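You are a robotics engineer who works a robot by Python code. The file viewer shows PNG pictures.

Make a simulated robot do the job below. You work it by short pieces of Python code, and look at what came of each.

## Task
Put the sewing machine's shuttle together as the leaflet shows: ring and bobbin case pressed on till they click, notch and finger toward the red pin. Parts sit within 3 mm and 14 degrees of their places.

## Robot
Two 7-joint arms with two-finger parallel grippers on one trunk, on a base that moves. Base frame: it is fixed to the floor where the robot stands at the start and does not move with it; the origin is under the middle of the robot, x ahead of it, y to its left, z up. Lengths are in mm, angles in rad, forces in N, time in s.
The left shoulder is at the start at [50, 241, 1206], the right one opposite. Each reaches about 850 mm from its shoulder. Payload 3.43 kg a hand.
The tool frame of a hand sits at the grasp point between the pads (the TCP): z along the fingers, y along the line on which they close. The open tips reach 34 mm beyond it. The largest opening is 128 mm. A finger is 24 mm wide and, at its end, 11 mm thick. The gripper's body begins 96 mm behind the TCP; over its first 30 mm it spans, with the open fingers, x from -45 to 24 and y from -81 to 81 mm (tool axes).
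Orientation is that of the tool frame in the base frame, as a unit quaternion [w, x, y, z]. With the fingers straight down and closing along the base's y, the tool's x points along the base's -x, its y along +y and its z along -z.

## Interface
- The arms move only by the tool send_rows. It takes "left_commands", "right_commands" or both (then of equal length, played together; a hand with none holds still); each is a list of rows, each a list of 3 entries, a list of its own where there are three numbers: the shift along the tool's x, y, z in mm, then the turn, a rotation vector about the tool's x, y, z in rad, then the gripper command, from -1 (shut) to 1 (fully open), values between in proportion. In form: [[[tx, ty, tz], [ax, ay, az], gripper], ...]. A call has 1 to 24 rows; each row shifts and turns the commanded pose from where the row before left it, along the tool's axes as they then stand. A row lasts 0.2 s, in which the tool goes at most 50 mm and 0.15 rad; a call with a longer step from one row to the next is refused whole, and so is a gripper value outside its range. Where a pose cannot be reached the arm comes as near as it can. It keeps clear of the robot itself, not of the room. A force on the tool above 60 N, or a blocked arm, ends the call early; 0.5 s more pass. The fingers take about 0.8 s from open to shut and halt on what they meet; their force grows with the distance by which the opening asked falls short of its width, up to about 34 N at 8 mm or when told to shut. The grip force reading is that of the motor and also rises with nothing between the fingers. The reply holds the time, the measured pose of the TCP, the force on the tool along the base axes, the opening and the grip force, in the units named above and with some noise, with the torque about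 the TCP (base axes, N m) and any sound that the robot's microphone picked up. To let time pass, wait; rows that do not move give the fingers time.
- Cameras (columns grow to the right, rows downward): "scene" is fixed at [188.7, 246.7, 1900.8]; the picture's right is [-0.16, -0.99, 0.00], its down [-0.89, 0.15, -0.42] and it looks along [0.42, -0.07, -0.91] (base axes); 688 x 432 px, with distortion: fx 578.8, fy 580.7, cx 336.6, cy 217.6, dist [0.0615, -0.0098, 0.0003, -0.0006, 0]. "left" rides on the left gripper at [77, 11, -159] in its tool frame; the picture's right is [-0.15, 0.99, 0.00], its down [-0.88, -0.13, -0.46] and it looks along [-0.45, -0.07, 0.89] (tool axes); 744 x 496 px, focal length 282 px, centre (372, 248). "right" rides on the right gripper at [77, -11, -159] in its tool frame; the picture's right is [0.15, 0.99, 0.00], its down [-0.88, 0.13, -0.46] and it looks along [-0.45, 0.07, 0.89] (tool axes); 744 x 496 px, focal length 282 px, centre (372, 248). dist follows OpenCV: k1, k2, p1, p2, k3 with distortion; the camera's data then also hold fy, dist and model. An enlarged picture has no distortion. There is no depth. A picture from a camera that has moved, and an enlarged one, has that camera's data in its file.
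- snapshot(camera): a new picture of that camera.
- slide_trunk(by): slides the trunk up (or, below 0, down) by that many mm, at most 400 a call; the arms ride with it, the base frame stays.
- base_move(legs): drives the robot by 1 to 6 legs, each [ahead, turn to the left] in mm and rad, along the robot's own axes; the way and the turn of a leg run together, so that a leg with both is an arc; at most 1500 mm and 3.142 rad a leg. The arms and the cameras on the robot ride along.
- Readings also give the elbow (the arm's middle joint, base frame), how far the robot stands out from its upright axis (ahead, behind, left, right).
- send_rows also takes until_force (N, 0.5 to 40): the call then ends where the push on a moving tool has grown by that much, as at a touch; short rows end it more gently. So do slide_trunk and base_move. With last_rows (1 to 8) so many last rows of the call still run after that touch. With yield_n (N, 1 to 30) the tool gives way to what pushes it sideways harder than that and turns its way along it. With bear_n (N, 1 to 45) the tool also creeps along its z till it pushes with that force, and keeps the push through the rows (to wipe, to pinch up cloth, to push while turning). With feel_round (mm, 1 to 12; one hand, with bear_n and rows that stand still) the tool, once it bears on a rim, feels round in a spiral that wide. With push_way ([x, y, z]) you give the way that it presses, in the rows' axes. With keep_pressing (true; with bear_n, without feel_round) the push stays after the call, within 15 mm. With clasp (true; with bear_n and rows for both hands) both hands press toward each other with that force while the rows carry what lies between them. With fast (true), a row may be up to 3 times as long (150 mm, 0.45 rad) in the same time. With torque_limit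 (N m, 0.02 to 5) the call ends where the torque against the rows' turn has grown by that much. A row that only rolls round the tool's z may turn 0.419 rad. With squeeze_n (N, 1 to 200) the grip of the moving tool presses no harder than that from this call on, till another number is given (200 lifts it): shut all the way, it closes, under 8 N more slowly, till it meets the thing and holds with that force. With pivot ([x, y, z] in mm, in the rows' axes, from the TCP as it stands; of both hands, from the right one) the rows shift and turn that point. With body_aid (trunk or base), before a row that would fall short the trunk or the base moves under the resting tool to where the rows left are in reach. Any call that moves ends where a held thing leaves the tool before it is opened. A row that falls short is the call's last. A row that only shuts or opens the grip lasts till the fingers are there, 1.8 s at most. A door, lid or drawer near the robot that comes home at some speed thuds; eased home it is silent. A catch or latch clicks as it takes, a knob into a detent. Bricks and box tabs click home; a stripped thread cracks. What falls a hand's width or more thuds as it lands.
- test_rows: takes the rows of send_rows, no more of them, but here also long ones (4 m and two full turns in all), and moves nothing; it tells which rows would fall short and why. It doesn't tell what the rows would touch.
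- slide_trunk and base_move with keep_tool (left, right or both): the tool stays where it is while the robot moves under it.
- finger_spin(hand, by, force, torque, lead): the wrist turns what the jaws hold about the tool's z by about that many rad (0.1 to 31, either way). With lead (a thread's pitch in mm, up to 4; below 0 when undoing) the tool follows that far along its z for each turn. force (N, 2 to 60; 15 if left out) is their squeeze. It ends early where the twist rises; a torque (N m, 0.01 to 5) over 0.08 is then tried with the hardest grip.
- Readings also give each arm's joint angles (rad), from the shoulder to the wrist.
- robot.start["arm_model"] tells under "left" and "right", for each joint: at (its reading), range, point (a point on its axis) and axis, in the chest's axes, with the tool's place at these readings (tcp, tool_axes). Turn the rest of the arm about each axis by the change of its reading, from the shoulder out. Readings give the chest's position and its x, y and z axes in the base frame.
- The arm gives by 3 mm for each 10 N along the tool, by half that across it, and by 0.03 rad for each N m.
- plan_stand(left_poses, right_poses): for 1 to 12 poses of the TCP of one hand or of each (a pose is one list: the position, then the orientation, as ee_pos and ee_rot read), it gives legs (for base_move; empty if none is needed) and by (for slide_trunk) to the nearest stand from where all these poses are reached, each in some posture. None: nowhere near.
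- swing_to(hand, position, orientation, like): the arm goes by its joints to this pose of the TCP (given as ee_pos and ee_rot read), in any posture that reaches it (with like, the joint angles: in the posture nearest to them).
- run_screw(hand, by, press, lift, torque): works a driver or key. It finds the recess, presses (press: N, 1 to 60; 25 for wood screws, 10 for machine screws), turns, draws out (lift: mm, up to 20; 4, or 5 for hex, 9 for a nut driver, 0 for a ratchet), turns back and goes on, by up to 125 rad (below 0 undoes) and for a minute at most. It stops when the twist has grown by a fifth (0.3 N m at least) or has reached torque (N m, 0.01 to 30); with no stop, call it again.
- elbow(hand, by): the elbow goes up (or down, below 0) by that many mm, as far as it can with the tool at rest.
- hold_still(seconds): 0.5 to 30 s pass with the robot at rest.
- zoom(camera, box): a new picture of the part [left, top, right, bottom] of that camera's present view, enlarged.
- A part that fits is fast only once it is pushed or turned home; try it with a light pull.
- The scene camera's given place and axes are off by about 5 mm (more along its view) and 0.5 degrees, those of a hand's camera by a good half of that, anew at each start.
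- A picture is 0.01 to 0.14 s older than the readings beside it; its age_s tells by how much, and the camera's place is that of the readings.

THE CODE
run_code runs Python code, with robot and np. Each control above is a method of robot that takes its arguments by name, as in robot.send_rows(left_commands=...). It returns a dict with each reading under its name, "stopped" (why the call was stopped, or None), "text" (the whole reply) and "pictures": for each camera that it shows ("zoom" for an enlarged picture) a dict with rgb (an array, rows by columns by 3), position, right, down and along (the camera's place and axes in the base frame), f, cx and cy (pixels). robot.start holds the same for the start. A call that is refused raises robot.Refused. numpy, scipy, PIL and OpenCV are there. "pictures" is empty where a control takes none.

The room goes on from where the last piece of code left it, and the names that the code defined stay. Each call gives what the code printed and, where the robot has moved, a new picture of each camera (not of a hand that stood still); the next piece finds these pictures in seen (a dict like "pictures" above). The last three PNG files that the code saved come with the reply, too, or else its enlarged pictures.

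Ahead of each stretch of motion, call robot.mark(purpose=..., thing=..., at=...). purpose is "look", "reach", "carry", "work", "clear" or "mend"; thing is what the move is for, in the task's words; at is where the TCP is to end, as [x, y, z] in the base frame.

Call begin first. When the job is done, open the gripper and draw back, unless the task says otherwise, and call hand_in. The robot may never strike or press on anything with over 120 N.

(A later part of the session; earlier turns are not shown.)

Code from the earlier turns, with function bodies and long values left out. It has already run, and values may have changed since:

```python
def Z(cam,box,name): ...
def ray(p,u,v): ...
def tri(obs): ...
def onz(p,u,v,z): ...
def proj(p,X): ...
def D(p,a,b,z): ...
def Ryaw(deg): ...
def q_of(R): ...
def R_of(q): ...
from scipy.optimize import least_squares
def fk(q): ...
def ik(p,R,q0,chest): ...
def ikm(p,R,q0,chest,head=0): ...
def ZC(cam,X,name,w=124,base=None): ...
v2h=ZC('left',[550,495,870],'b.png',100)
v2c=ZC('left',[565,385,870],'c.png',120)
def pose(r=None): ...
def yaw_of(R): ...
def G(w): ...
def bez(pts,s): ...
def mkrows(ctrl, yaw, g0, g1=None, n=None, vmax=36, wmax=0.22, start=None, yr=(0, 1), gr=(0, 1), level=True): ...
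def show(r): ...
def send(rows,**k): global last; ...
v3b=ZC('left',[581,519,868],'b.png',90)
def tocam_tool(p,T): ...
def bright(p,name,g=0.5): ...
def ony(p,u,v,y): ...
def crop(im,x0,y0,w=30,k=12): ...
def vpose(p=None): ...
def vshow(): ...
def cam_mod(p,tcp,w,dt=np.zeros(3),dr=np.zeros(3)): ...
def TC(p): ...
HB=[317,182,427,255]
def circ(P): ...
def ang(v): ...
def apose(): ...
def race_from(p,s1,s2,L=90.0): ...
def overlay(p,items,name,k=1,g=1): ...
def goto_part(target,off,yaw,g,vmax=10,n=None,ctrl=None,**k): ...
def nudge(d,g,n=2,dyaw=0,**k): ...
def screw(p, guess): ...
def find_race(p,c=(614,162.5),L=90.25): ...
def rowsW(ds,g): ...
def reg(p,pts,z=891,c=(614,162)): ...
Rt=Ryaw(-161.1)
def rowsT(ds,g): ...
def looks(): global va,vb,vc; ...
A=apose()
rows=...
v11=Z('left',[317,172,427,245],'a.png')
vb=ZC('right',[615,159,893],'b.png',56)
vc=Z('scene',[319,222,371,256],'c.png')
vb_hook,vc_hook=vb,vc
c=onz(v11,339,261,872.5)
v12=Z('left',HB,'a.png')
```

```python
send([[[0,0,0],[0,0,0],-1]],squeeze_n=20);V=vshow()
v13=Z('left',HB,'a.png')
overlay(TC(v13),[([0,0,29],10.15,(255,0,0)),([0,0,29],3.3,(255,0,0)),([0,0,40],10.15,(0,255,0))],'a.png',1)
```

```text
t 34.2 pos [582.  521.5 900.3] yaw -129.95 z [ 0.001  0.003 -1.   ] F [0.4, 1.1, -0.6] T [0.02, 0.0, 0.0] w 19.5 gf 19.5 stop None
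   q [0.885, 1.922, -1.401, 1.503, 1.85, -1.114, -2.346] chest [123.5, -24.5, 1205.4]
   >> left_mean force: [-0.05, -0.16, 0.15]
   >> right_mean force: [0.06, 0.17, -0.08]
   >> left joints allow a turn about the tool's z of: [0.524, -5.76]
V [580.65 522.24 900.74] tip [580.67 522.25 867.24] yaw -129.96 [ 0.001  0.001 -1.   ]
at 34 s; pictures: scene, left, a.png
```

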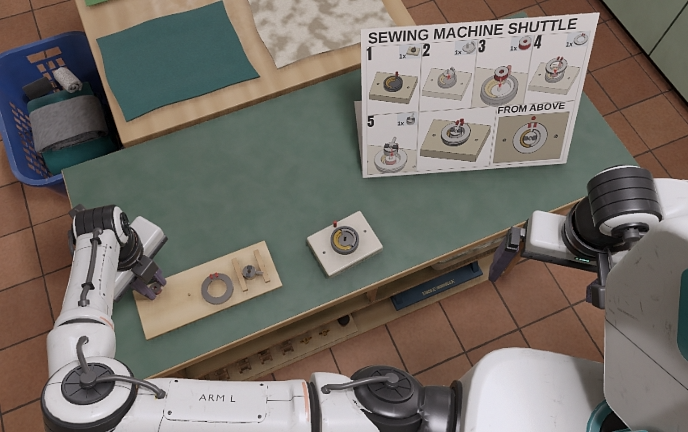

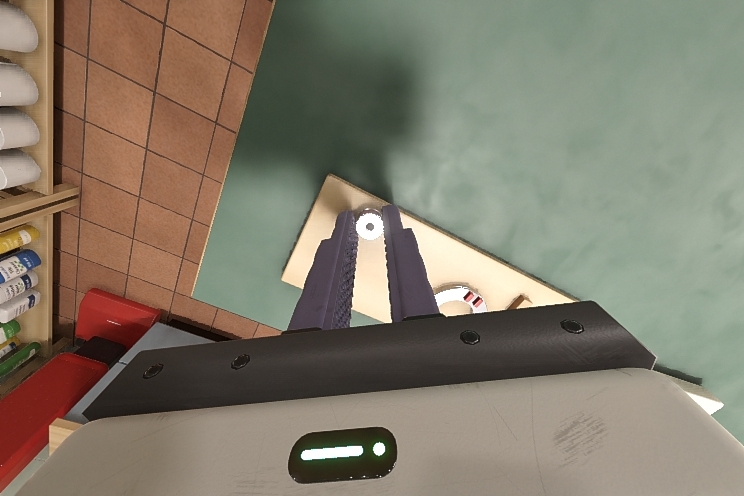

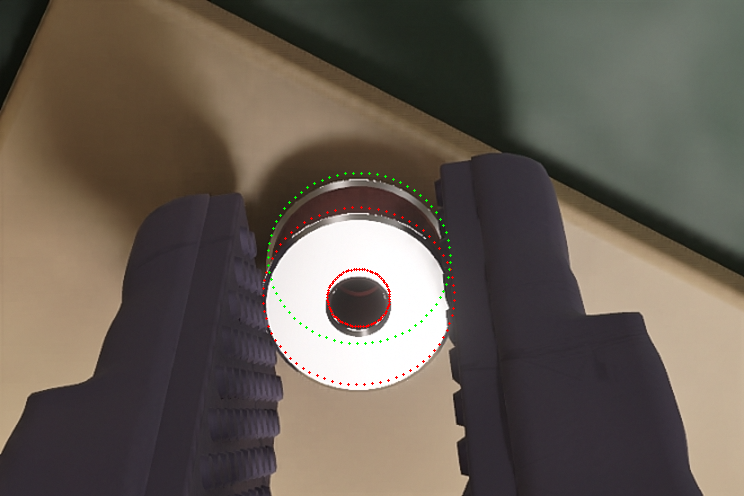

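```python
BO=[-0.7,-0.1,40]
A=apose();tg=np.array([614.8,160.5,909])-Ryaw(-160)@BO
rows=mkrows([A[0]+[0,0,80],[597,340,990],tg+[0,0,40],tg],-160,-1,start=A,yr=(0.1,0.9),wmax=0.14,vmax=32)
robot.mark(purpose='carry',thing='bobbin',at=[615,161,925])
send(rows);V=vshow()
looks();RC=find_race(va);print('tool-race',Rt.T@(V[0]+V[1]@BO-RC))
overlay(TC(va),[([-.7,-.1,29],10.15,(255,0,0)),([-.7,-.1,40],10.15,(0,255,0))],'a.png',1,.7)
```

```text
t 38.2 pos [615.2 160.  947.7] yaw -160.19 z [ 0.002  0.    -1.   ] F [-0.1, 0.0, 0.2] T [0.02, 0.03, -0.04] w 19.5 gf 20.0 stop None
   q [0.948, 1.271, -0.929, 2.033, 1.429, -1.681, -1.712] chest [122.8, -23.4, 1206.5]
   >> left joints allow a turn about the tool's z of: [1.222, -4.712]
V [614.99 160.93 948.57] tip [615.1  160.88 915.07] yaw -160.28 [ 0.003 -0.002 -1.   ]
screws [ 80.499 325.369] [599.847 247.945] race [614.035 162.704 877.75 ] -69.96
tool-race [ -0.264   1.999 -30.813]
at 38 s; pictures: scene, left, b.png, c.png, a.png
```

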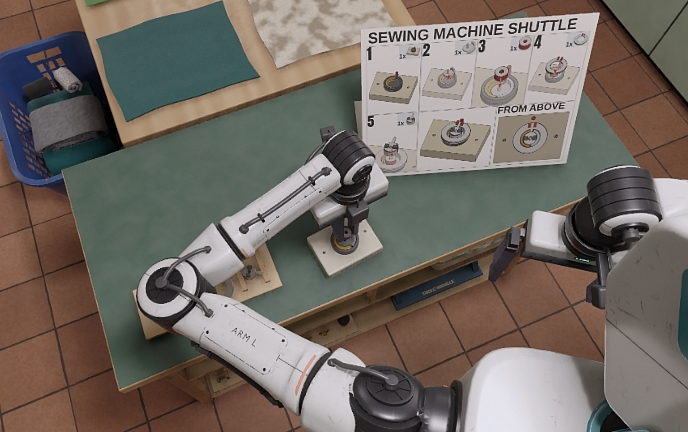

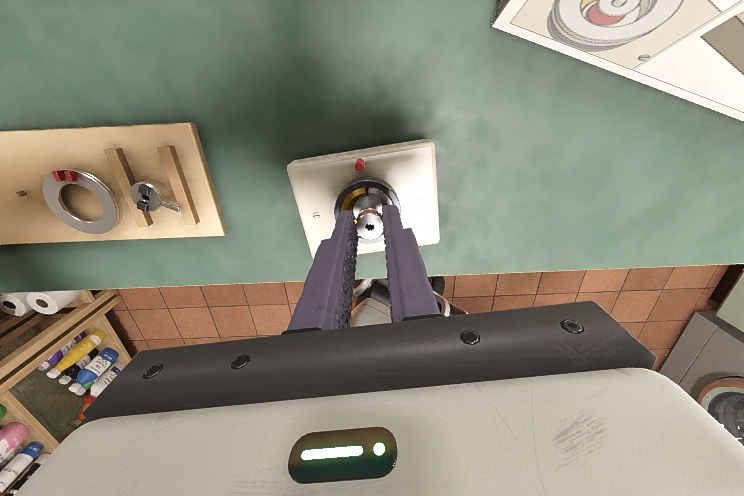

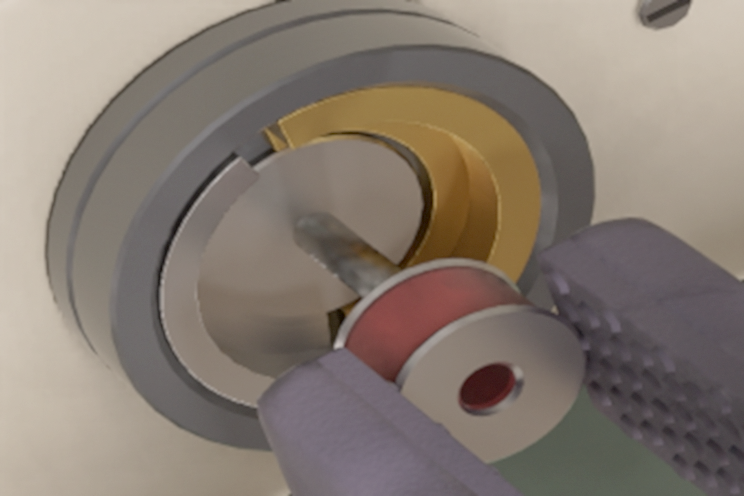

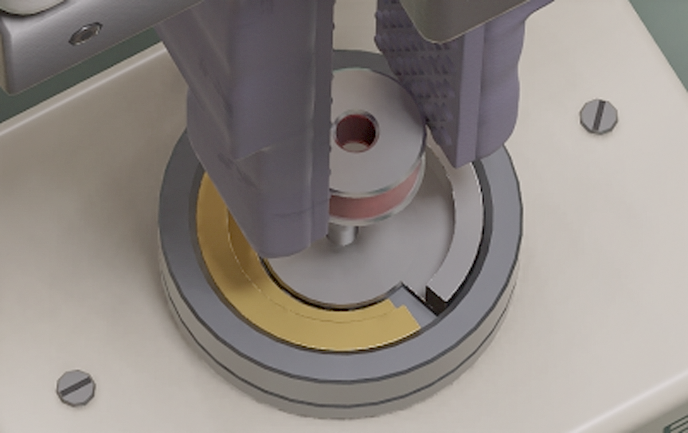

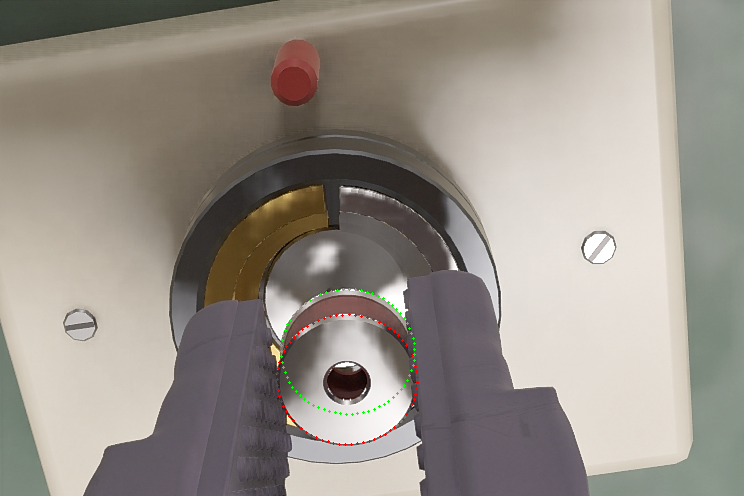

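```python
C0=np.array([614,162,877.]);Rr=Ryaw(-159.9)
dS=C0-race_from(vc_hook,(75.5,388),(599,117),90.25)[0]
rrw=ZC('right',[613,159,893],'c.png',80)
dR=C0-find_race(rrw,(617.5,158.7))
print(dS,dR)
def sh(p,d): q=dict(p);q['position']=p['position']+d;return q
def tri3(s=None,r=None,l=None,ps=None,pr=None,pl=None):
    o=[]
    if s: o.append((sh(ps or vc,dS),*s))
    if r: o.append((sh(pr or vb,dR),*r))
    if l: o.append((sh(pl or va,C0-RC),*l))
    X,e=tri(o);return (Rr.T@(X-C0)).round(2),e
print('post tip',tri3((343,184),(403,299),ps=vc_hook,pr=vb_hook))
print('red pin',tri3((215.5,9),(462,489),(294,82),ps=vc_hook,pr=vb_hook))
print('driver end',tri3((279,98),(387,388),(323,184.5),ps=vc_hook,pr=vb_hook))
print('bobbin top',tri3((356,132),(491,389),(348,382.5)),tri3((356,132),(491,389)))
print('post tip on z',Rr.T@(onz(sh(vc_hook,dS),343,184,901.5)-C0),Rr.T@(onz(sh(vb_hook,dR),403,299,901.5)-C0))
```

```text
screws [575.399  89.233] [ 48.621 349.832] race [617.994 158.947 874.904] -69.85
[ 6.759 -0.837  1.233] [-3.994  3.053  2.096]
post tip (array([  0.21,   0.29, -24.7 ]), [0.1, 0.1])
red pin (array([ 37.72,  -0.36, -16.2 ]), [0.3, 0.4, 0.3])
driver end (array([ 21.28,   1.5 , -13.4 ]), [0.1, 0.1, 0.1])
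bobbin top (array([ -0.09,   1.99, -43.1 ]), [0.1, 0.1, 0.1]) (array([ -0.37,   1.89, -43.4 ]), [0.0, 0.0])
post tip on z [  0.351   0.447 -24.5  ] [  0.201   0.178 -24.5  ]
at 38 s; pictures: c.png
```

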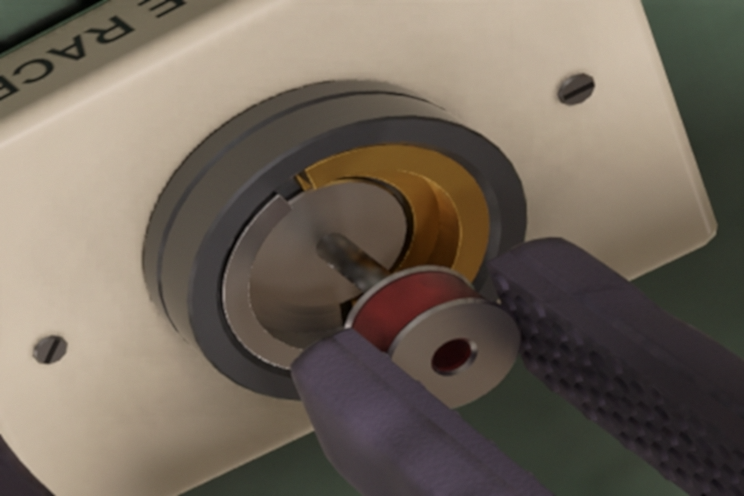

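```python
send(rowsT([[0.15,-0.8,2],[0.15,-0.7,2.5],[0,0,2]],-1),until_force=4);V=vshow()
looks();RC=find_race(va);print('tool-race',Rr.T@(V[0]+V[1]@BO-RC))
```

```text
t 39.1 pos [616.  160.9 943.8] yaw -160.19 z [ 0.002  0.    -1.   ] F [-0.5, 0.0, 0.2] T [-0.01, 0.01, 0.01] w 19.5 gf 20.3 stop None
   q [0.935, 1.274, -0.934, 2.03, 1.421, -1.665, -1.717] chest [122.9, -23.4, 1206.5]
   >> left joints allow a turn about the tool's z of: [1.222, -4.712]
V [614.19 161.37 942.21] tip [614.24 161.35 908.71] yaw -160.16 [ 0.001 -0.001 -1.   ]
screws [ 85.058 341.664] [614.952 263.279] race [612.598 161.366 877.082] -69.82
tool-race [  0.839   0.484 -25.131]
at 39 s; pictures: scene, left, a.png, b.png, c.png
```

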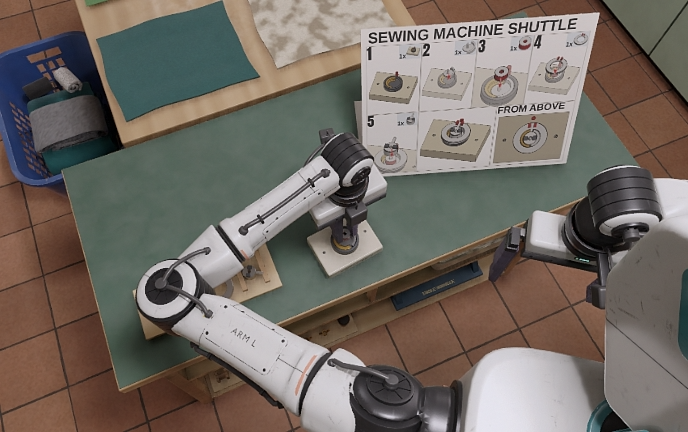

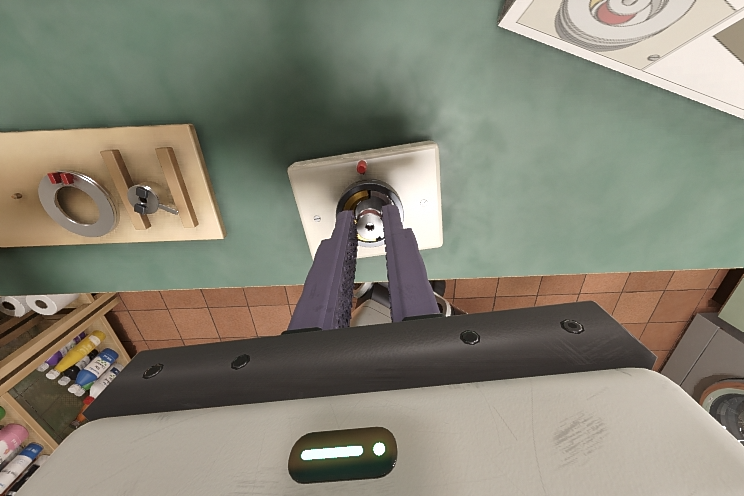

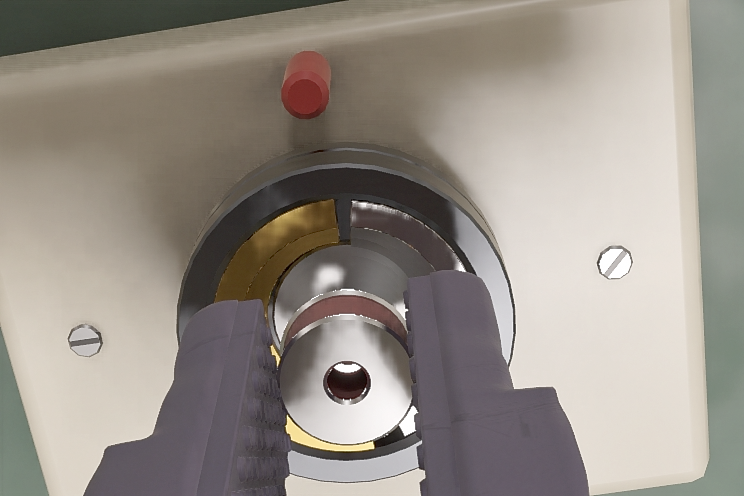

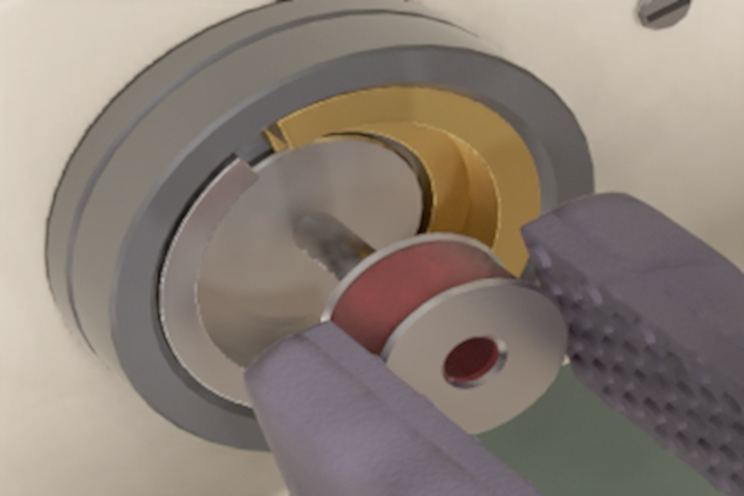

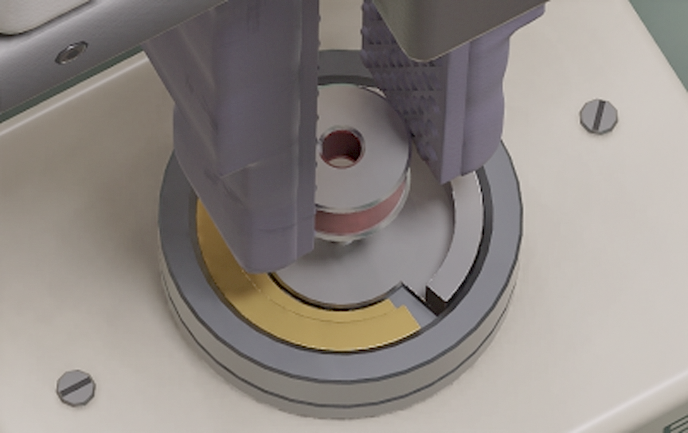

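```python
print(tri3((342,148),(475,362),(348,382.5)))
send(rowsT([[-0.5,-0.1,0.6],[-0.1,0,1],[0,0,1.2],[0,0,1.6]]+[[0,0,2.5]]*4+[[0,0,1.5]]+[[0,0,0.9]]*5,-1),until_force=4);V=vshow()
looks();RC=find_race(va);print('tool-race',Rr.T@(V[0]+V[1]@BO-RC))
```

```text
(array([  0.9 ,   0.44, -37.2 ]), [0.2, 0.2, 0.2])
t 42.6 pos [614.9 161.6 924.5] yaw -160.19 z [ 0.002  0.    -1.   ] F [0.0, -0.8, 0.3] T [0.01, 0.03, 0.03] w 19.5 gf 19.8 stop stopped in row 14 (left hand): the force on the tool changed by as much as was asked; the commanded pose now lies on the row's line, as far along as the tool got
   q [0.897, 1.276, -0.951, 2.026, 1.389, -1.618, -1.721] chest [122.8, -23.4, 1206.5]
   >> left joints allow a turn about the tool's z of: [1.222, -4.712]
   >> stopped in row 14 (left hand): the force on the tool changed by as much as was asked; the commanded pose now lies on the row's line, as far along as the tool got
V [614.19 162.5  924.64] tip [614.32 162.43 891.14] yaw -160.17 [ 0.004 -0.002 -1.   ]
screws [ 69.214 377.259] [638.237 294.397] race [613.589 161.966 877.205] -69.91
tool-race [ 0.163 -0.269 -7.432]
at 43 s; pictures: scene, left, a.png, b.png, c.png
```

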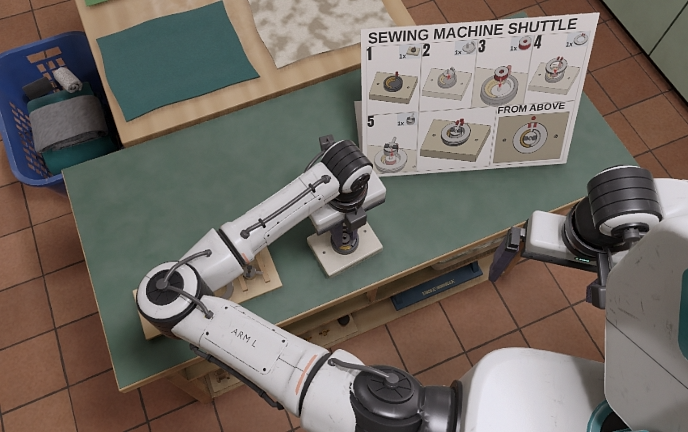

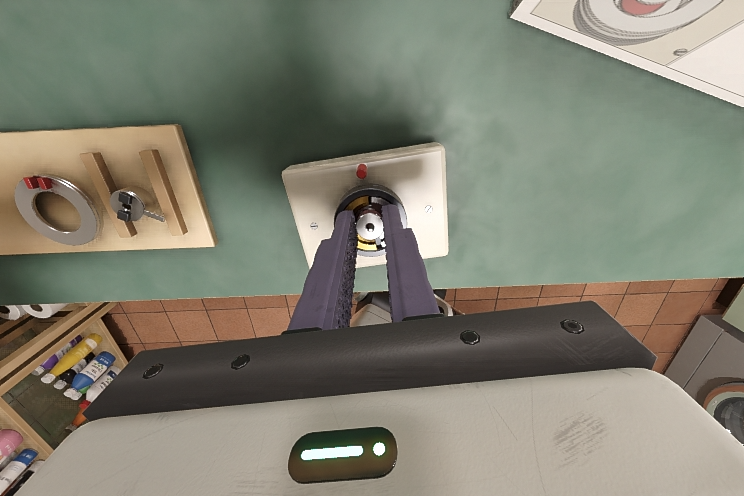

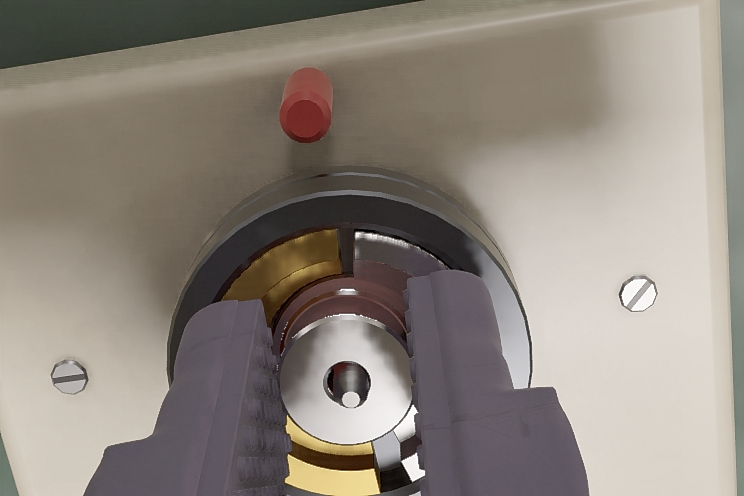

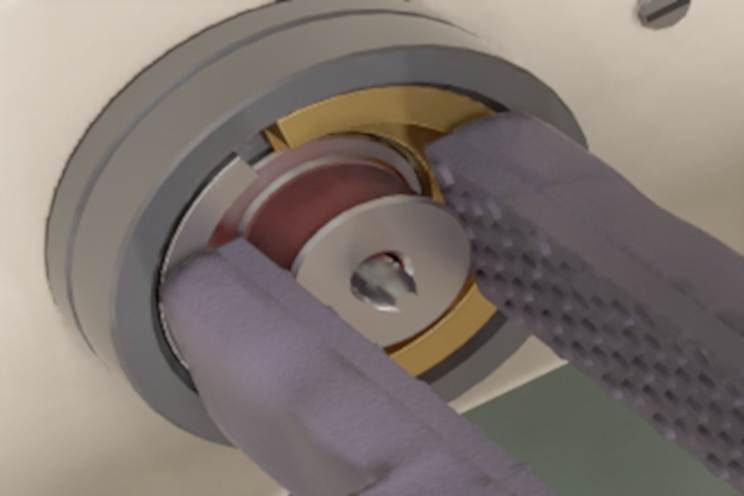

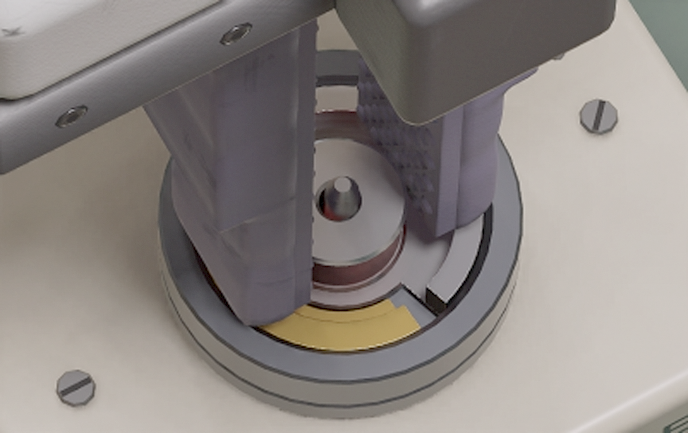

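```python
v14r=ZC('left',[562,408,864],'a.png',110)
v14c=ZC('left',[582,343,868],'b.png',110)
s14=Z('scene',[180,245,280,308],'c.png')
```

```text
at 43 s; pictures: a.png, b.png, c.png
```

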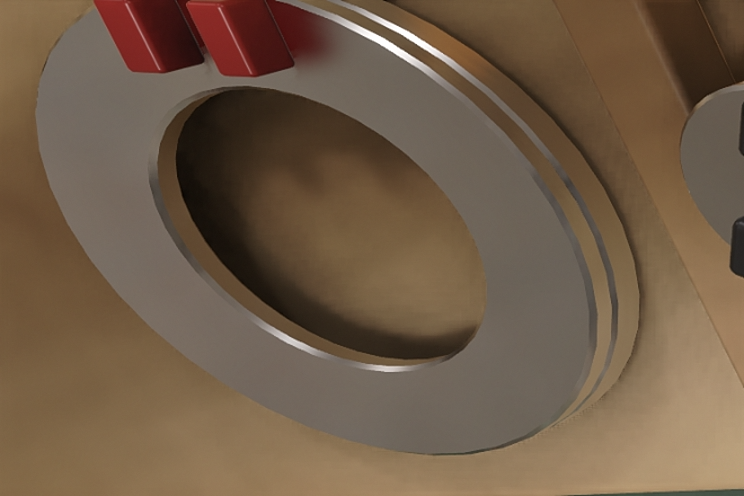

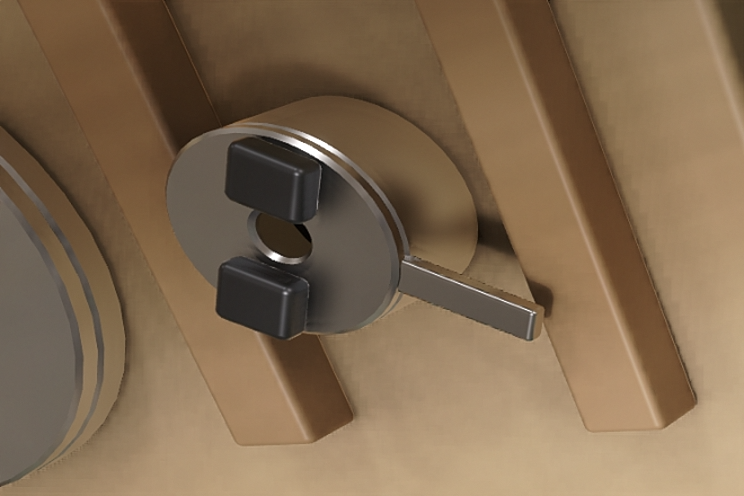

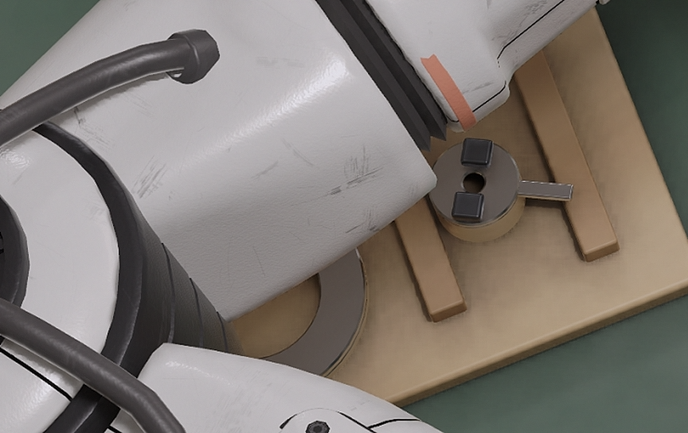

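```python
print('ring',circ([onz(v2c,*u,867.5) for u in [(331,205),(488,35),(593,150),(435,323)]]),circ([onz(v14r,*u,867.5) for u in [(38,130),(450,456),(590,330),(400,45),(200,360)]]))
for z in (866,868):
    print('rail top',z,[onz(v2c,*u,z).round(1)[:2] for u in [(247,243),(218,270),(415,459),(385,487)]])
print('rail h',tri([(v2c,247,243),(v14c,237,444)]),tri([(v2c,219,270),(v14c,312,441)]),onz(v14c,353,418,861))
print('case',tri([(v2c,252,414),(v14c,280,236)]),'finger end',tri([(v2c,141,446),(v14c,531,325)]),onz(v14c,478,225,861),onz(v14c,400,270,875))
print('ring side',onz(v14r,590,330,867.5),onz(v14r,640,305,861))
```

```text
ring (array([563.334, 408.159]), np.float64(29.564983912478585), np.float64(0.021194738552431258)) (array([565.448, 409.279]), np.float64(29.423345974026095), np.float64(0.41059575088099665))
rail top 866 [array([549.9, 361.3]), array([551.8, 353.1]), array([615.9, 378. ]), array([618.4, 369.2])]
rail top 868 [array([549.6, 360.8]), array([551.4, 352.7]), array([615.2, 377.4]), array([617.7, 368.7])]
rail h (array([550.8, 362.4, 867.4]), [1.8, 1.8]) (array([552.7, 354.3, 866.5]), [1.4, 1.4]) [554.21  354.508 861.   ]
case (array([584.3, 346.8, 874.7]), [1.1, 1.1]) finger end (array([577.7, 321.2, 873.2]), [1.2, 1.2]) [584.064 335.348 861.   ] [583.373 334.893 875.   ]
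ring side [557.875 381.339 867.5  ] [558.699 380.599 861.   ]
at 43 s; pictures: none, as the robot has not moved
```

```python
robot.mark(purpose='clear',thing='bobbin',at=[615,161,925])
send([[[0,0,0],[0,0,0],G(27)]])
A=apose()
rows=mkrows([A[0]+[0,0,75],[590,290,985],[564.3,409,965],[564.3,409,922]],-115,G(27),G(72),start=A,yr=(0.12,0.95),gr=(0.12,0.75),wmax=0.14)
robot.mark(purpose='reach',thing='ring',at=[564,409,896])
send(rows);V=vshow()
v15=Z('left',[305,165,437,253],'a.png')
vb=ZC('right',[615,159,893],'b.png',56);bright(vb,'b.png',.6)
vc=Z('scene',[319,222,371,256],'c.png');bright(vc,'c.png',.6)
```

```text
t 43.3 pos [615.4 161.6 924.5] yaw -160.19 z [ 0.002  0.    -1.   ] F [0.1, -0.3, 0.2] T [-0.02, -0.01, 0.05] w 27.3 gf 0.1 stop None
   q [0.897, 1.274, -0.951, 2.025, 1.389, -1.62, -1.721] chest [122.8, -23.4, 1206.5]
   >> left_mean force: [0.3, -0.4, 0.29]
   >> right_mean force: [0.19, 0.06, 0.31]
   >> left joints allow a turn about the tool's z of: [1.222, -4.712]
t 46.2 pos [563.8 405.7 923. ] yaw -114.75 z [ 0.  0. -1.] F [0.6, -0.3, -0.1] T [0.02, 0.01, 0.0] w 70.5 gf 0.1 stop None
   q [0.841, 1.984, -1.258, 1.923, 1.714, -1.134, -1.663] chest [122.8, -23.5, 1206.8]
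   >> left joints allow a turn about the tool's z of: [1.222, -4.712]
V [564.81 405.85 922.21] tip [564.79 405.86 888.71] yaw -114.79 [-0.001  0.    -1.   ]
at 46 s; pictures: scene, left, a.png, b.png, c.png
```

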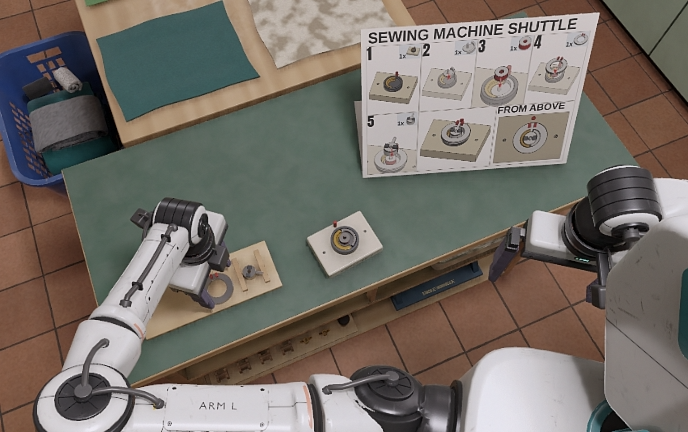

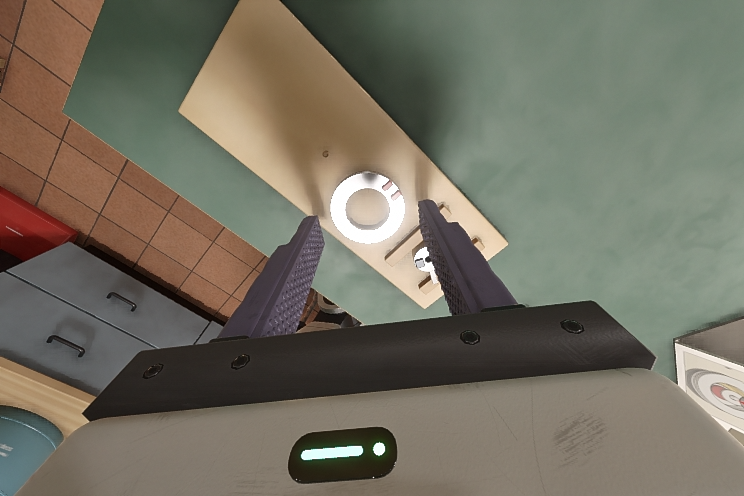

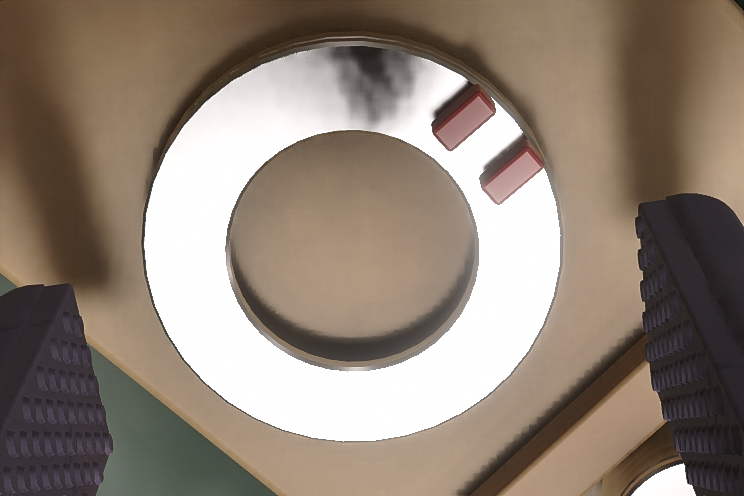

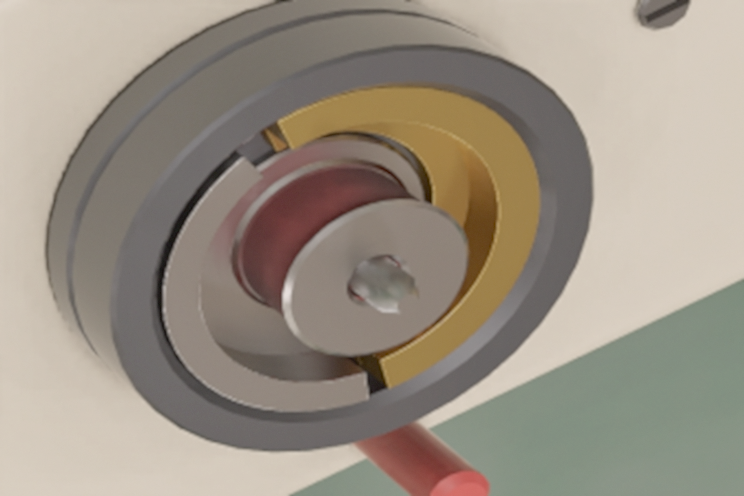

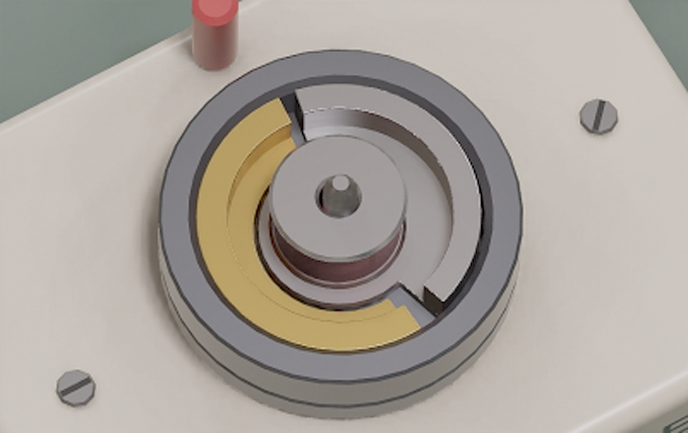

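```python
print('bobbin seated',tri3((338.5,196),(376,277)),'post',tri3((341,183),(405,298)))
vb_bob,vc_bob=vb,vc
cc,r_,e=circ([onz(v15,*u,867.3) for u in [(143,245),(352,442),(563,238),(355,41)]]);print(cc,r_,e)
print(circ([onz(v15,*u,867.5) for u in [(225,252),(352,372),(479,248),(353,130)]]))
lg=(onz(v15,465,120,871.5)+onz(v15,513,175,871.5))/2;print(ang(lg[:2]-cc),np.linalg.norm(lg[:2]-cc))
goto_part([cc[0],cc[1],862.3],[0,0,33.5],-115,G(70.5),vmax=9,until_force=5);V=vshow()
RGB=[300,170,444,266]
v16=Z('left',RGB,'a.png')
overlay(TC(v16),[([0,0,28.5],29.55,(255,0,0)),([0,0,28.5],17.9,(255,0,0))],'a.png',1)
```

```text
bobbin seated (array([  0.95,   0.03, -18.8 ]), [0.2, 0.2]) post (array([  0.41,   0.04, -24.5 ]), [0.3, 0.3])
[564.657 409.42 ] 29.590751157930956 0.015292449499256287
(array([564.425, 409.326]), np.float64(17.90532563006371), np.float64(0.005257488242098929))
8.378350243699096 24.646363155434745
t 47.7 pos [564.9 411.  895.7] yaw -115.32 z [ 0.  0. -1.] F [-0.5, 0.4, -0.3] T [-0.01, 0.0, 0.01] w 70.5 gf 0.1 stop None
   q [0.819, 1.951, -1.316, 1.892, 1.691, -1.063, -1.679] chest [122.9, -23.4, 1206.8]
   >> left joints allow a turn about the tool's z of: [1.222, -4.712]
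V [564.96 412.11 895.23] tip [564.94 412.06 861.73] yaw -115.28 [-0.001 -0.002 -1.   ]
at 48 s; pictures: scene, left, a.png
```

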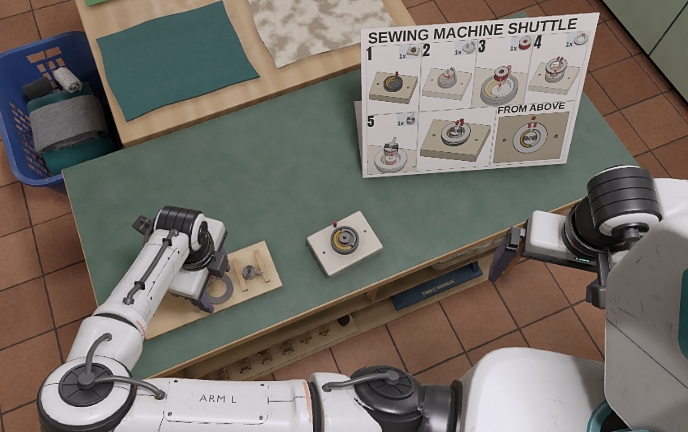

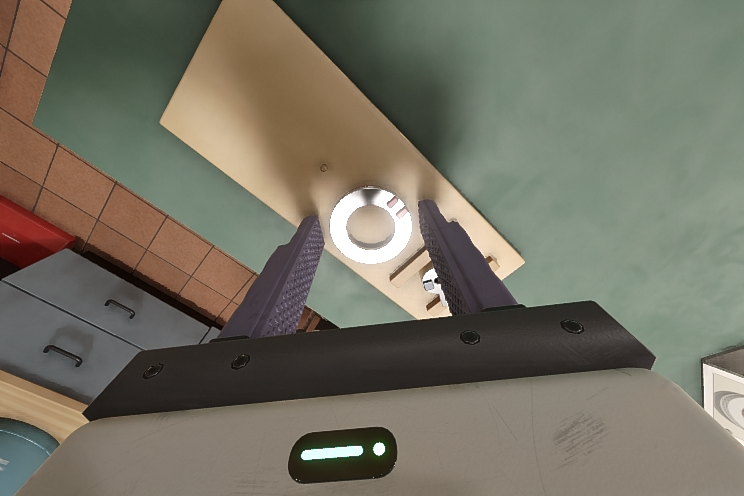

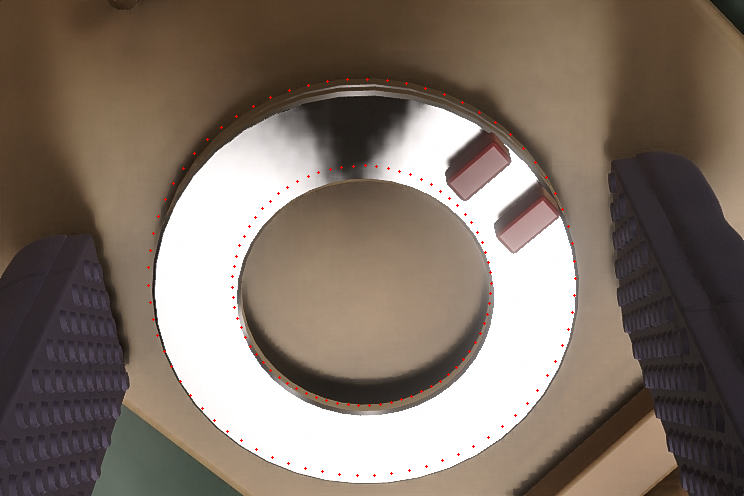

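```python
send([[[0,0,0],[0,0,0],-1]],squeeze_n=200);V=vshow()
v17=Z('left',RGB,'a.png')
overlay(TC(v17),[([-1.5,0,28.5],29.55,(255,0,0)),([-1.5,0,28.5],17.9,(255,0,0))],'a.png',1)
```

```text
t 48.9 pos [564.6 410.9 895.8] yaw -115.32 z [ 0.  0. -1.] F [0.4, -1.1, 0.1] T [-0.02, 0.01, 0.0] w 57.7 gf 34.0 stop None
   q [0.819, 1.951, -1.316, 1.894, 1.691, -1.063, -1.679] chest [122.9, -23.4, 1206.8]
   >> left_mean force: [0.17, -0.15, -0.18]
   >> right_mean force: [0.09, 0.19, -0.04]
   >> left joints allow a turn about the tool's z of: [1.222, -4.712]
V [564.66 411.97 895.31] tip [564.64 411.92 861.81] yaw -115.29 [-0.001 -0.001 -1.   ]
at 49 s; pictures: scene, left, a.png
```

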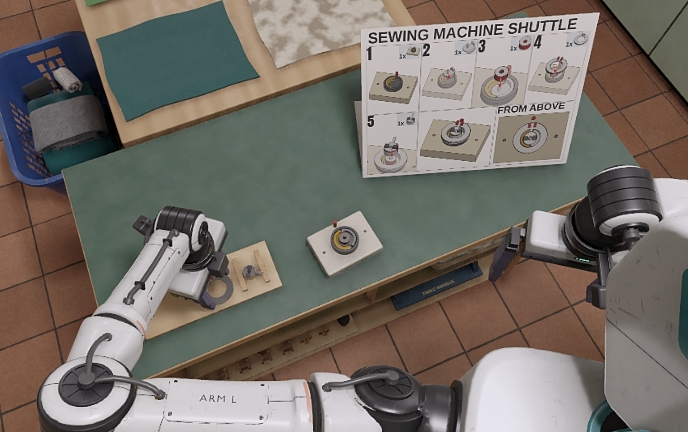

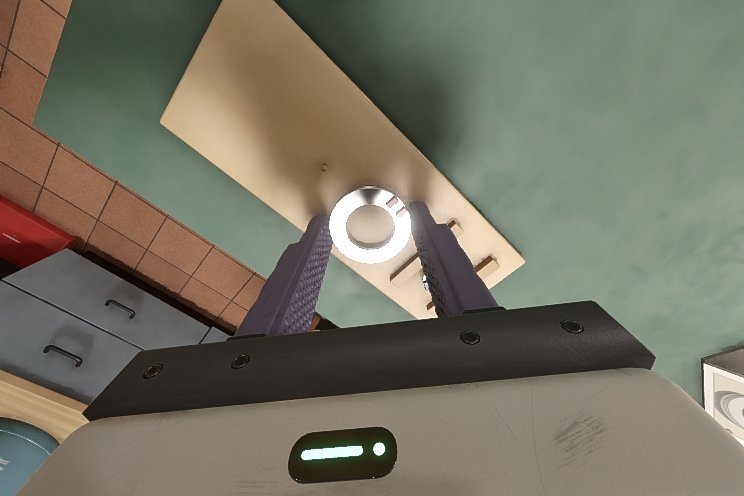

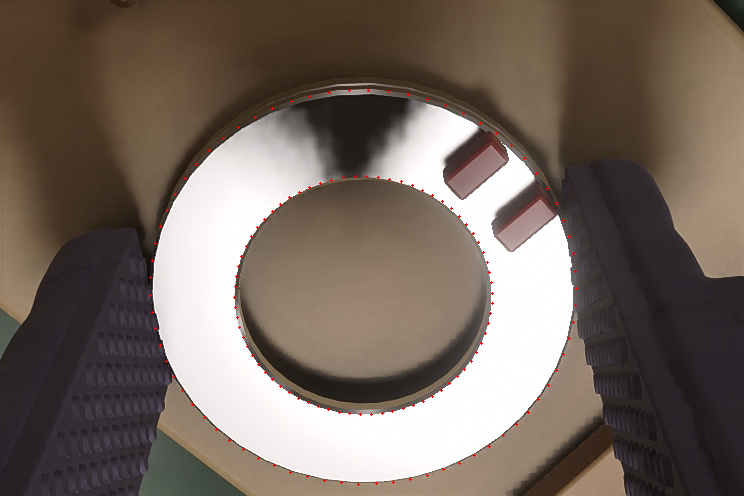

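```python
RO=[-1.4,-0.1,34.8]
A=apose();tg=np.array([614.3,161.3,900])-Ryaw(-103.6)@RO
rows=mkrows([A[0]+[0,0,80],[590,290,985],tg+[0,0,45],tg],-103.6,-1,start=A,yr=(0.1,0.9),wmax=0.14,vmax=30)
robot.mark(purpose='carry',thing='ring',at=[615,163,925])
send(rows);V=vshow()
RB=[300,155,450,268]
def looks():
    global va,vb,vc
    va=Z('left',RB,'a.png');bright(va,'a.png',.7)
    vb=ZC('right',[615,159,895],'b.png',70);bright(vb,'b.png',.6)
    vc=Z('scene',[313,216,377,256],'c.png');bright(vc,'c.png',.6)
looks();RC=find_race(va);print('tool-race',Rr.T@(V[0]+V[1]@RO-RC))
```

```text
t 52.2 pos [614.8 162.1 933.5] yaw -103.65 z [ 0.005  0.004 -1.   ] F [0.9, 0.2, -0.7] T [0.01, -0.02, 0.0] w 57.9 gf 33.9 stop None
   q [0.883, 1.267, -0.909, 2.03, 1.393, -1.655, -0.733] chest [124.0, -24.3, 1206.4]
   >> left joints allow a turn about the tool's z of: [2.269, -3.665]
V [613.11 161.01 933.93] tip [613.21 161.05 900.43] yaw -103.7 [ 0.003  0.001 -1.   ]
screws [167.094  74.692] [501.281 421.593] race [611.958 160.622 878.218] -70.02
tool-race [  0.463   1.14  -20.913]
at 52 s; pictures: scene, left, a.png, b.png, c.png
```

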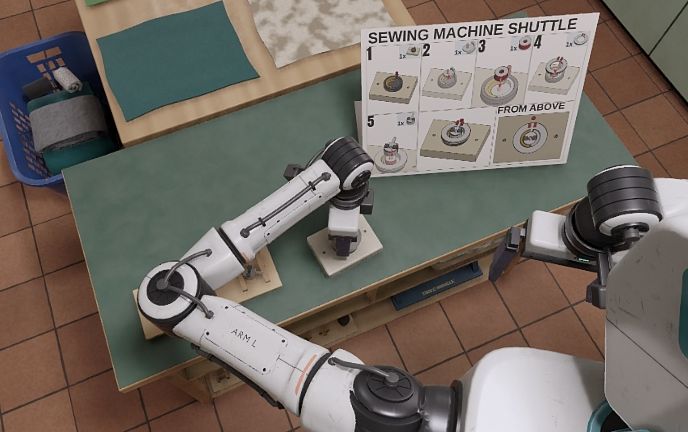

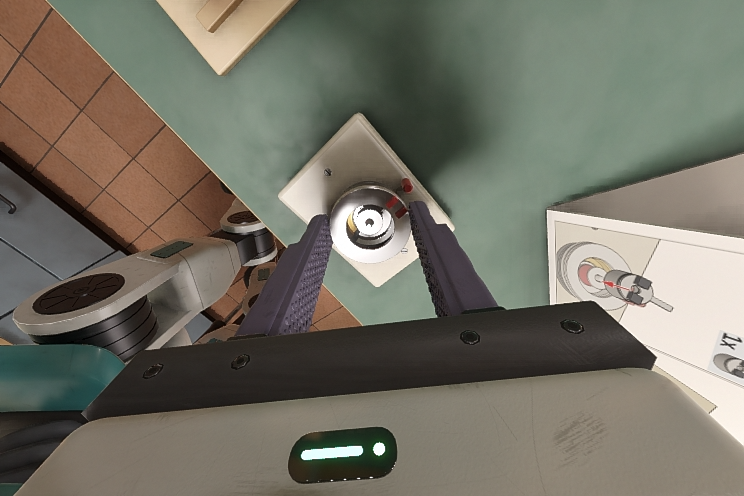

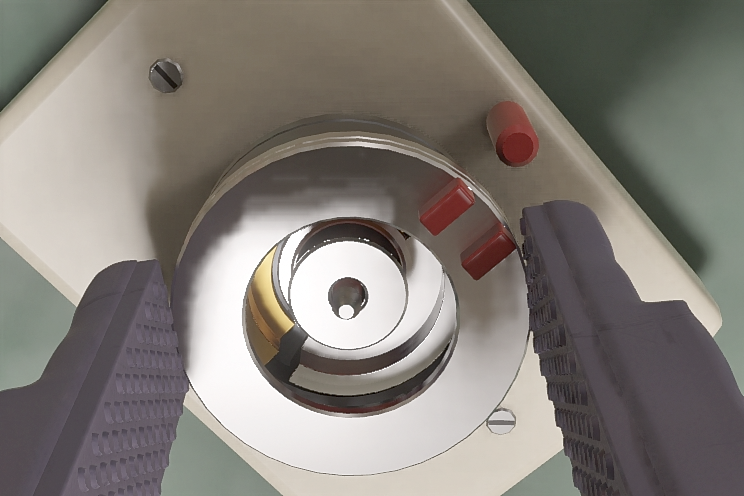

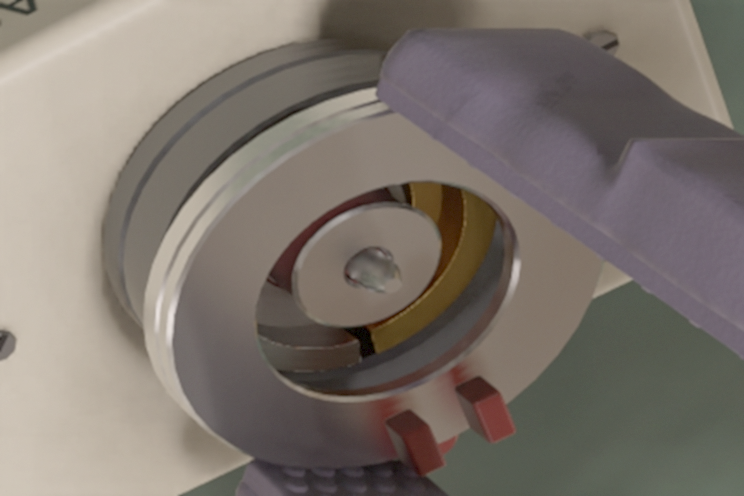

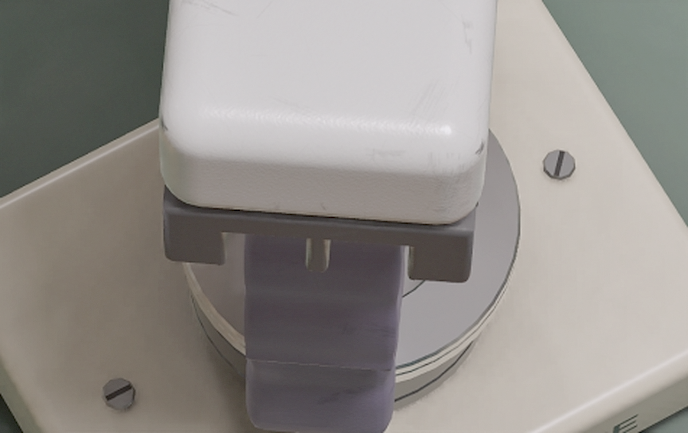

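```python
RC=race_from(va,(166,75),(501,422),90.25)[0];print(RC)
print('red pin',tri3((215.5,9),(462,489),(517,148),ps=vc_hook,pr=vb_hook),'post',tri3((341,183),(405,298),(347,312),ps=vc_bob,pr=vb_bob))
def fitcircle(obs,z0,r0):
    def f(x):
        return np.concatenate([[np.linalg.norm(onz(p,*u,x[2])[:2]-x[:2])-x[3] for u in U] for p,U in obs])
    s=least_squares(f,[614,162,z0,r0]);return (Rr.T@(s.x[:3]-C0)).round(2),round(s.x[3],2),np.abs(s.fun).max().round(2)
LI=[(242.5,312),(352,417.5),(459.5,312),(352,216)]
print(fitcircle([(sh(va,C0-RC),LI),(sh(vb,dR),[(255,322),(430,180),(522,262),(350,402)])],905,18))
print('ring via left only',Rr.T@(V[0]+V[1]@RO-RC))
l1=tri3(None,(494,418),(448,206));l2=tri3(None,(425,451),(490,251));print(l1,l2)
```

```text
[611.863 160.699 878.508]
red pin (array([ 37.46,  -0.24, -16.8 ]), [0.2, 0.4, 0.5]) post (array([  0.38,   0.14, -24.6 ]), [0.2, 0.4, 0.2])
(array([  0.26,   1.42, -26.29]), np.float64(17.97), np.float64(0.23))
ring via left only [  0.526   1.246 -20.623]
(array([ 25.45,  -3.78, -30.6 ]), [0.1, 0.1]) (array([ 25.58,   6.06, -30.6 ]), [0.0, 0.0])
at 52 s; pictures: none, as the robot has not moved
```

```python
def rowsR(ds,g): return rowsW([Rr@np.array(d,float) for d in ds],g)
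send(rowsR([[-0.3,-0.7,1.7],[-0.3,-0.6,1.8],[0,0,1.5]],-1),until_force=4);V=vshow()
looks();RC=find_race(va);print('tool-race',Rr.T@(V[0]+V[1]@RO-RC))
```

```text
t 53.0 pos [613.8 164.3 928.9] yaw -103.81 z [ 0.002  0.004 -1.   ] F [0.7, 0.0, -1.0] T [0.0, -0.01, -0.06] w 57.9 gf 33.4 stop None
   q [0.873, 1.274, -0.913, 2.03, 1.389, -1.641, -0.737] chest [123.9, -24.3, 1206.3]
   >> left joints allow a turn about the tool's z of: [2.269, -3.665]
V [613.39 163.26 928.83] tip [613.47 163.35 895.33] yaw -103.65 [ 0.002  0.003 -1.   ]
screws [174.658  89.224] [511.817 438.349] race [613.168 160.828 876.96 ] -69.94
tool-race [  0.292  -1.158 -17.063]
at 53 s; pictures: scene, left, a.png, b.png, c.png
```

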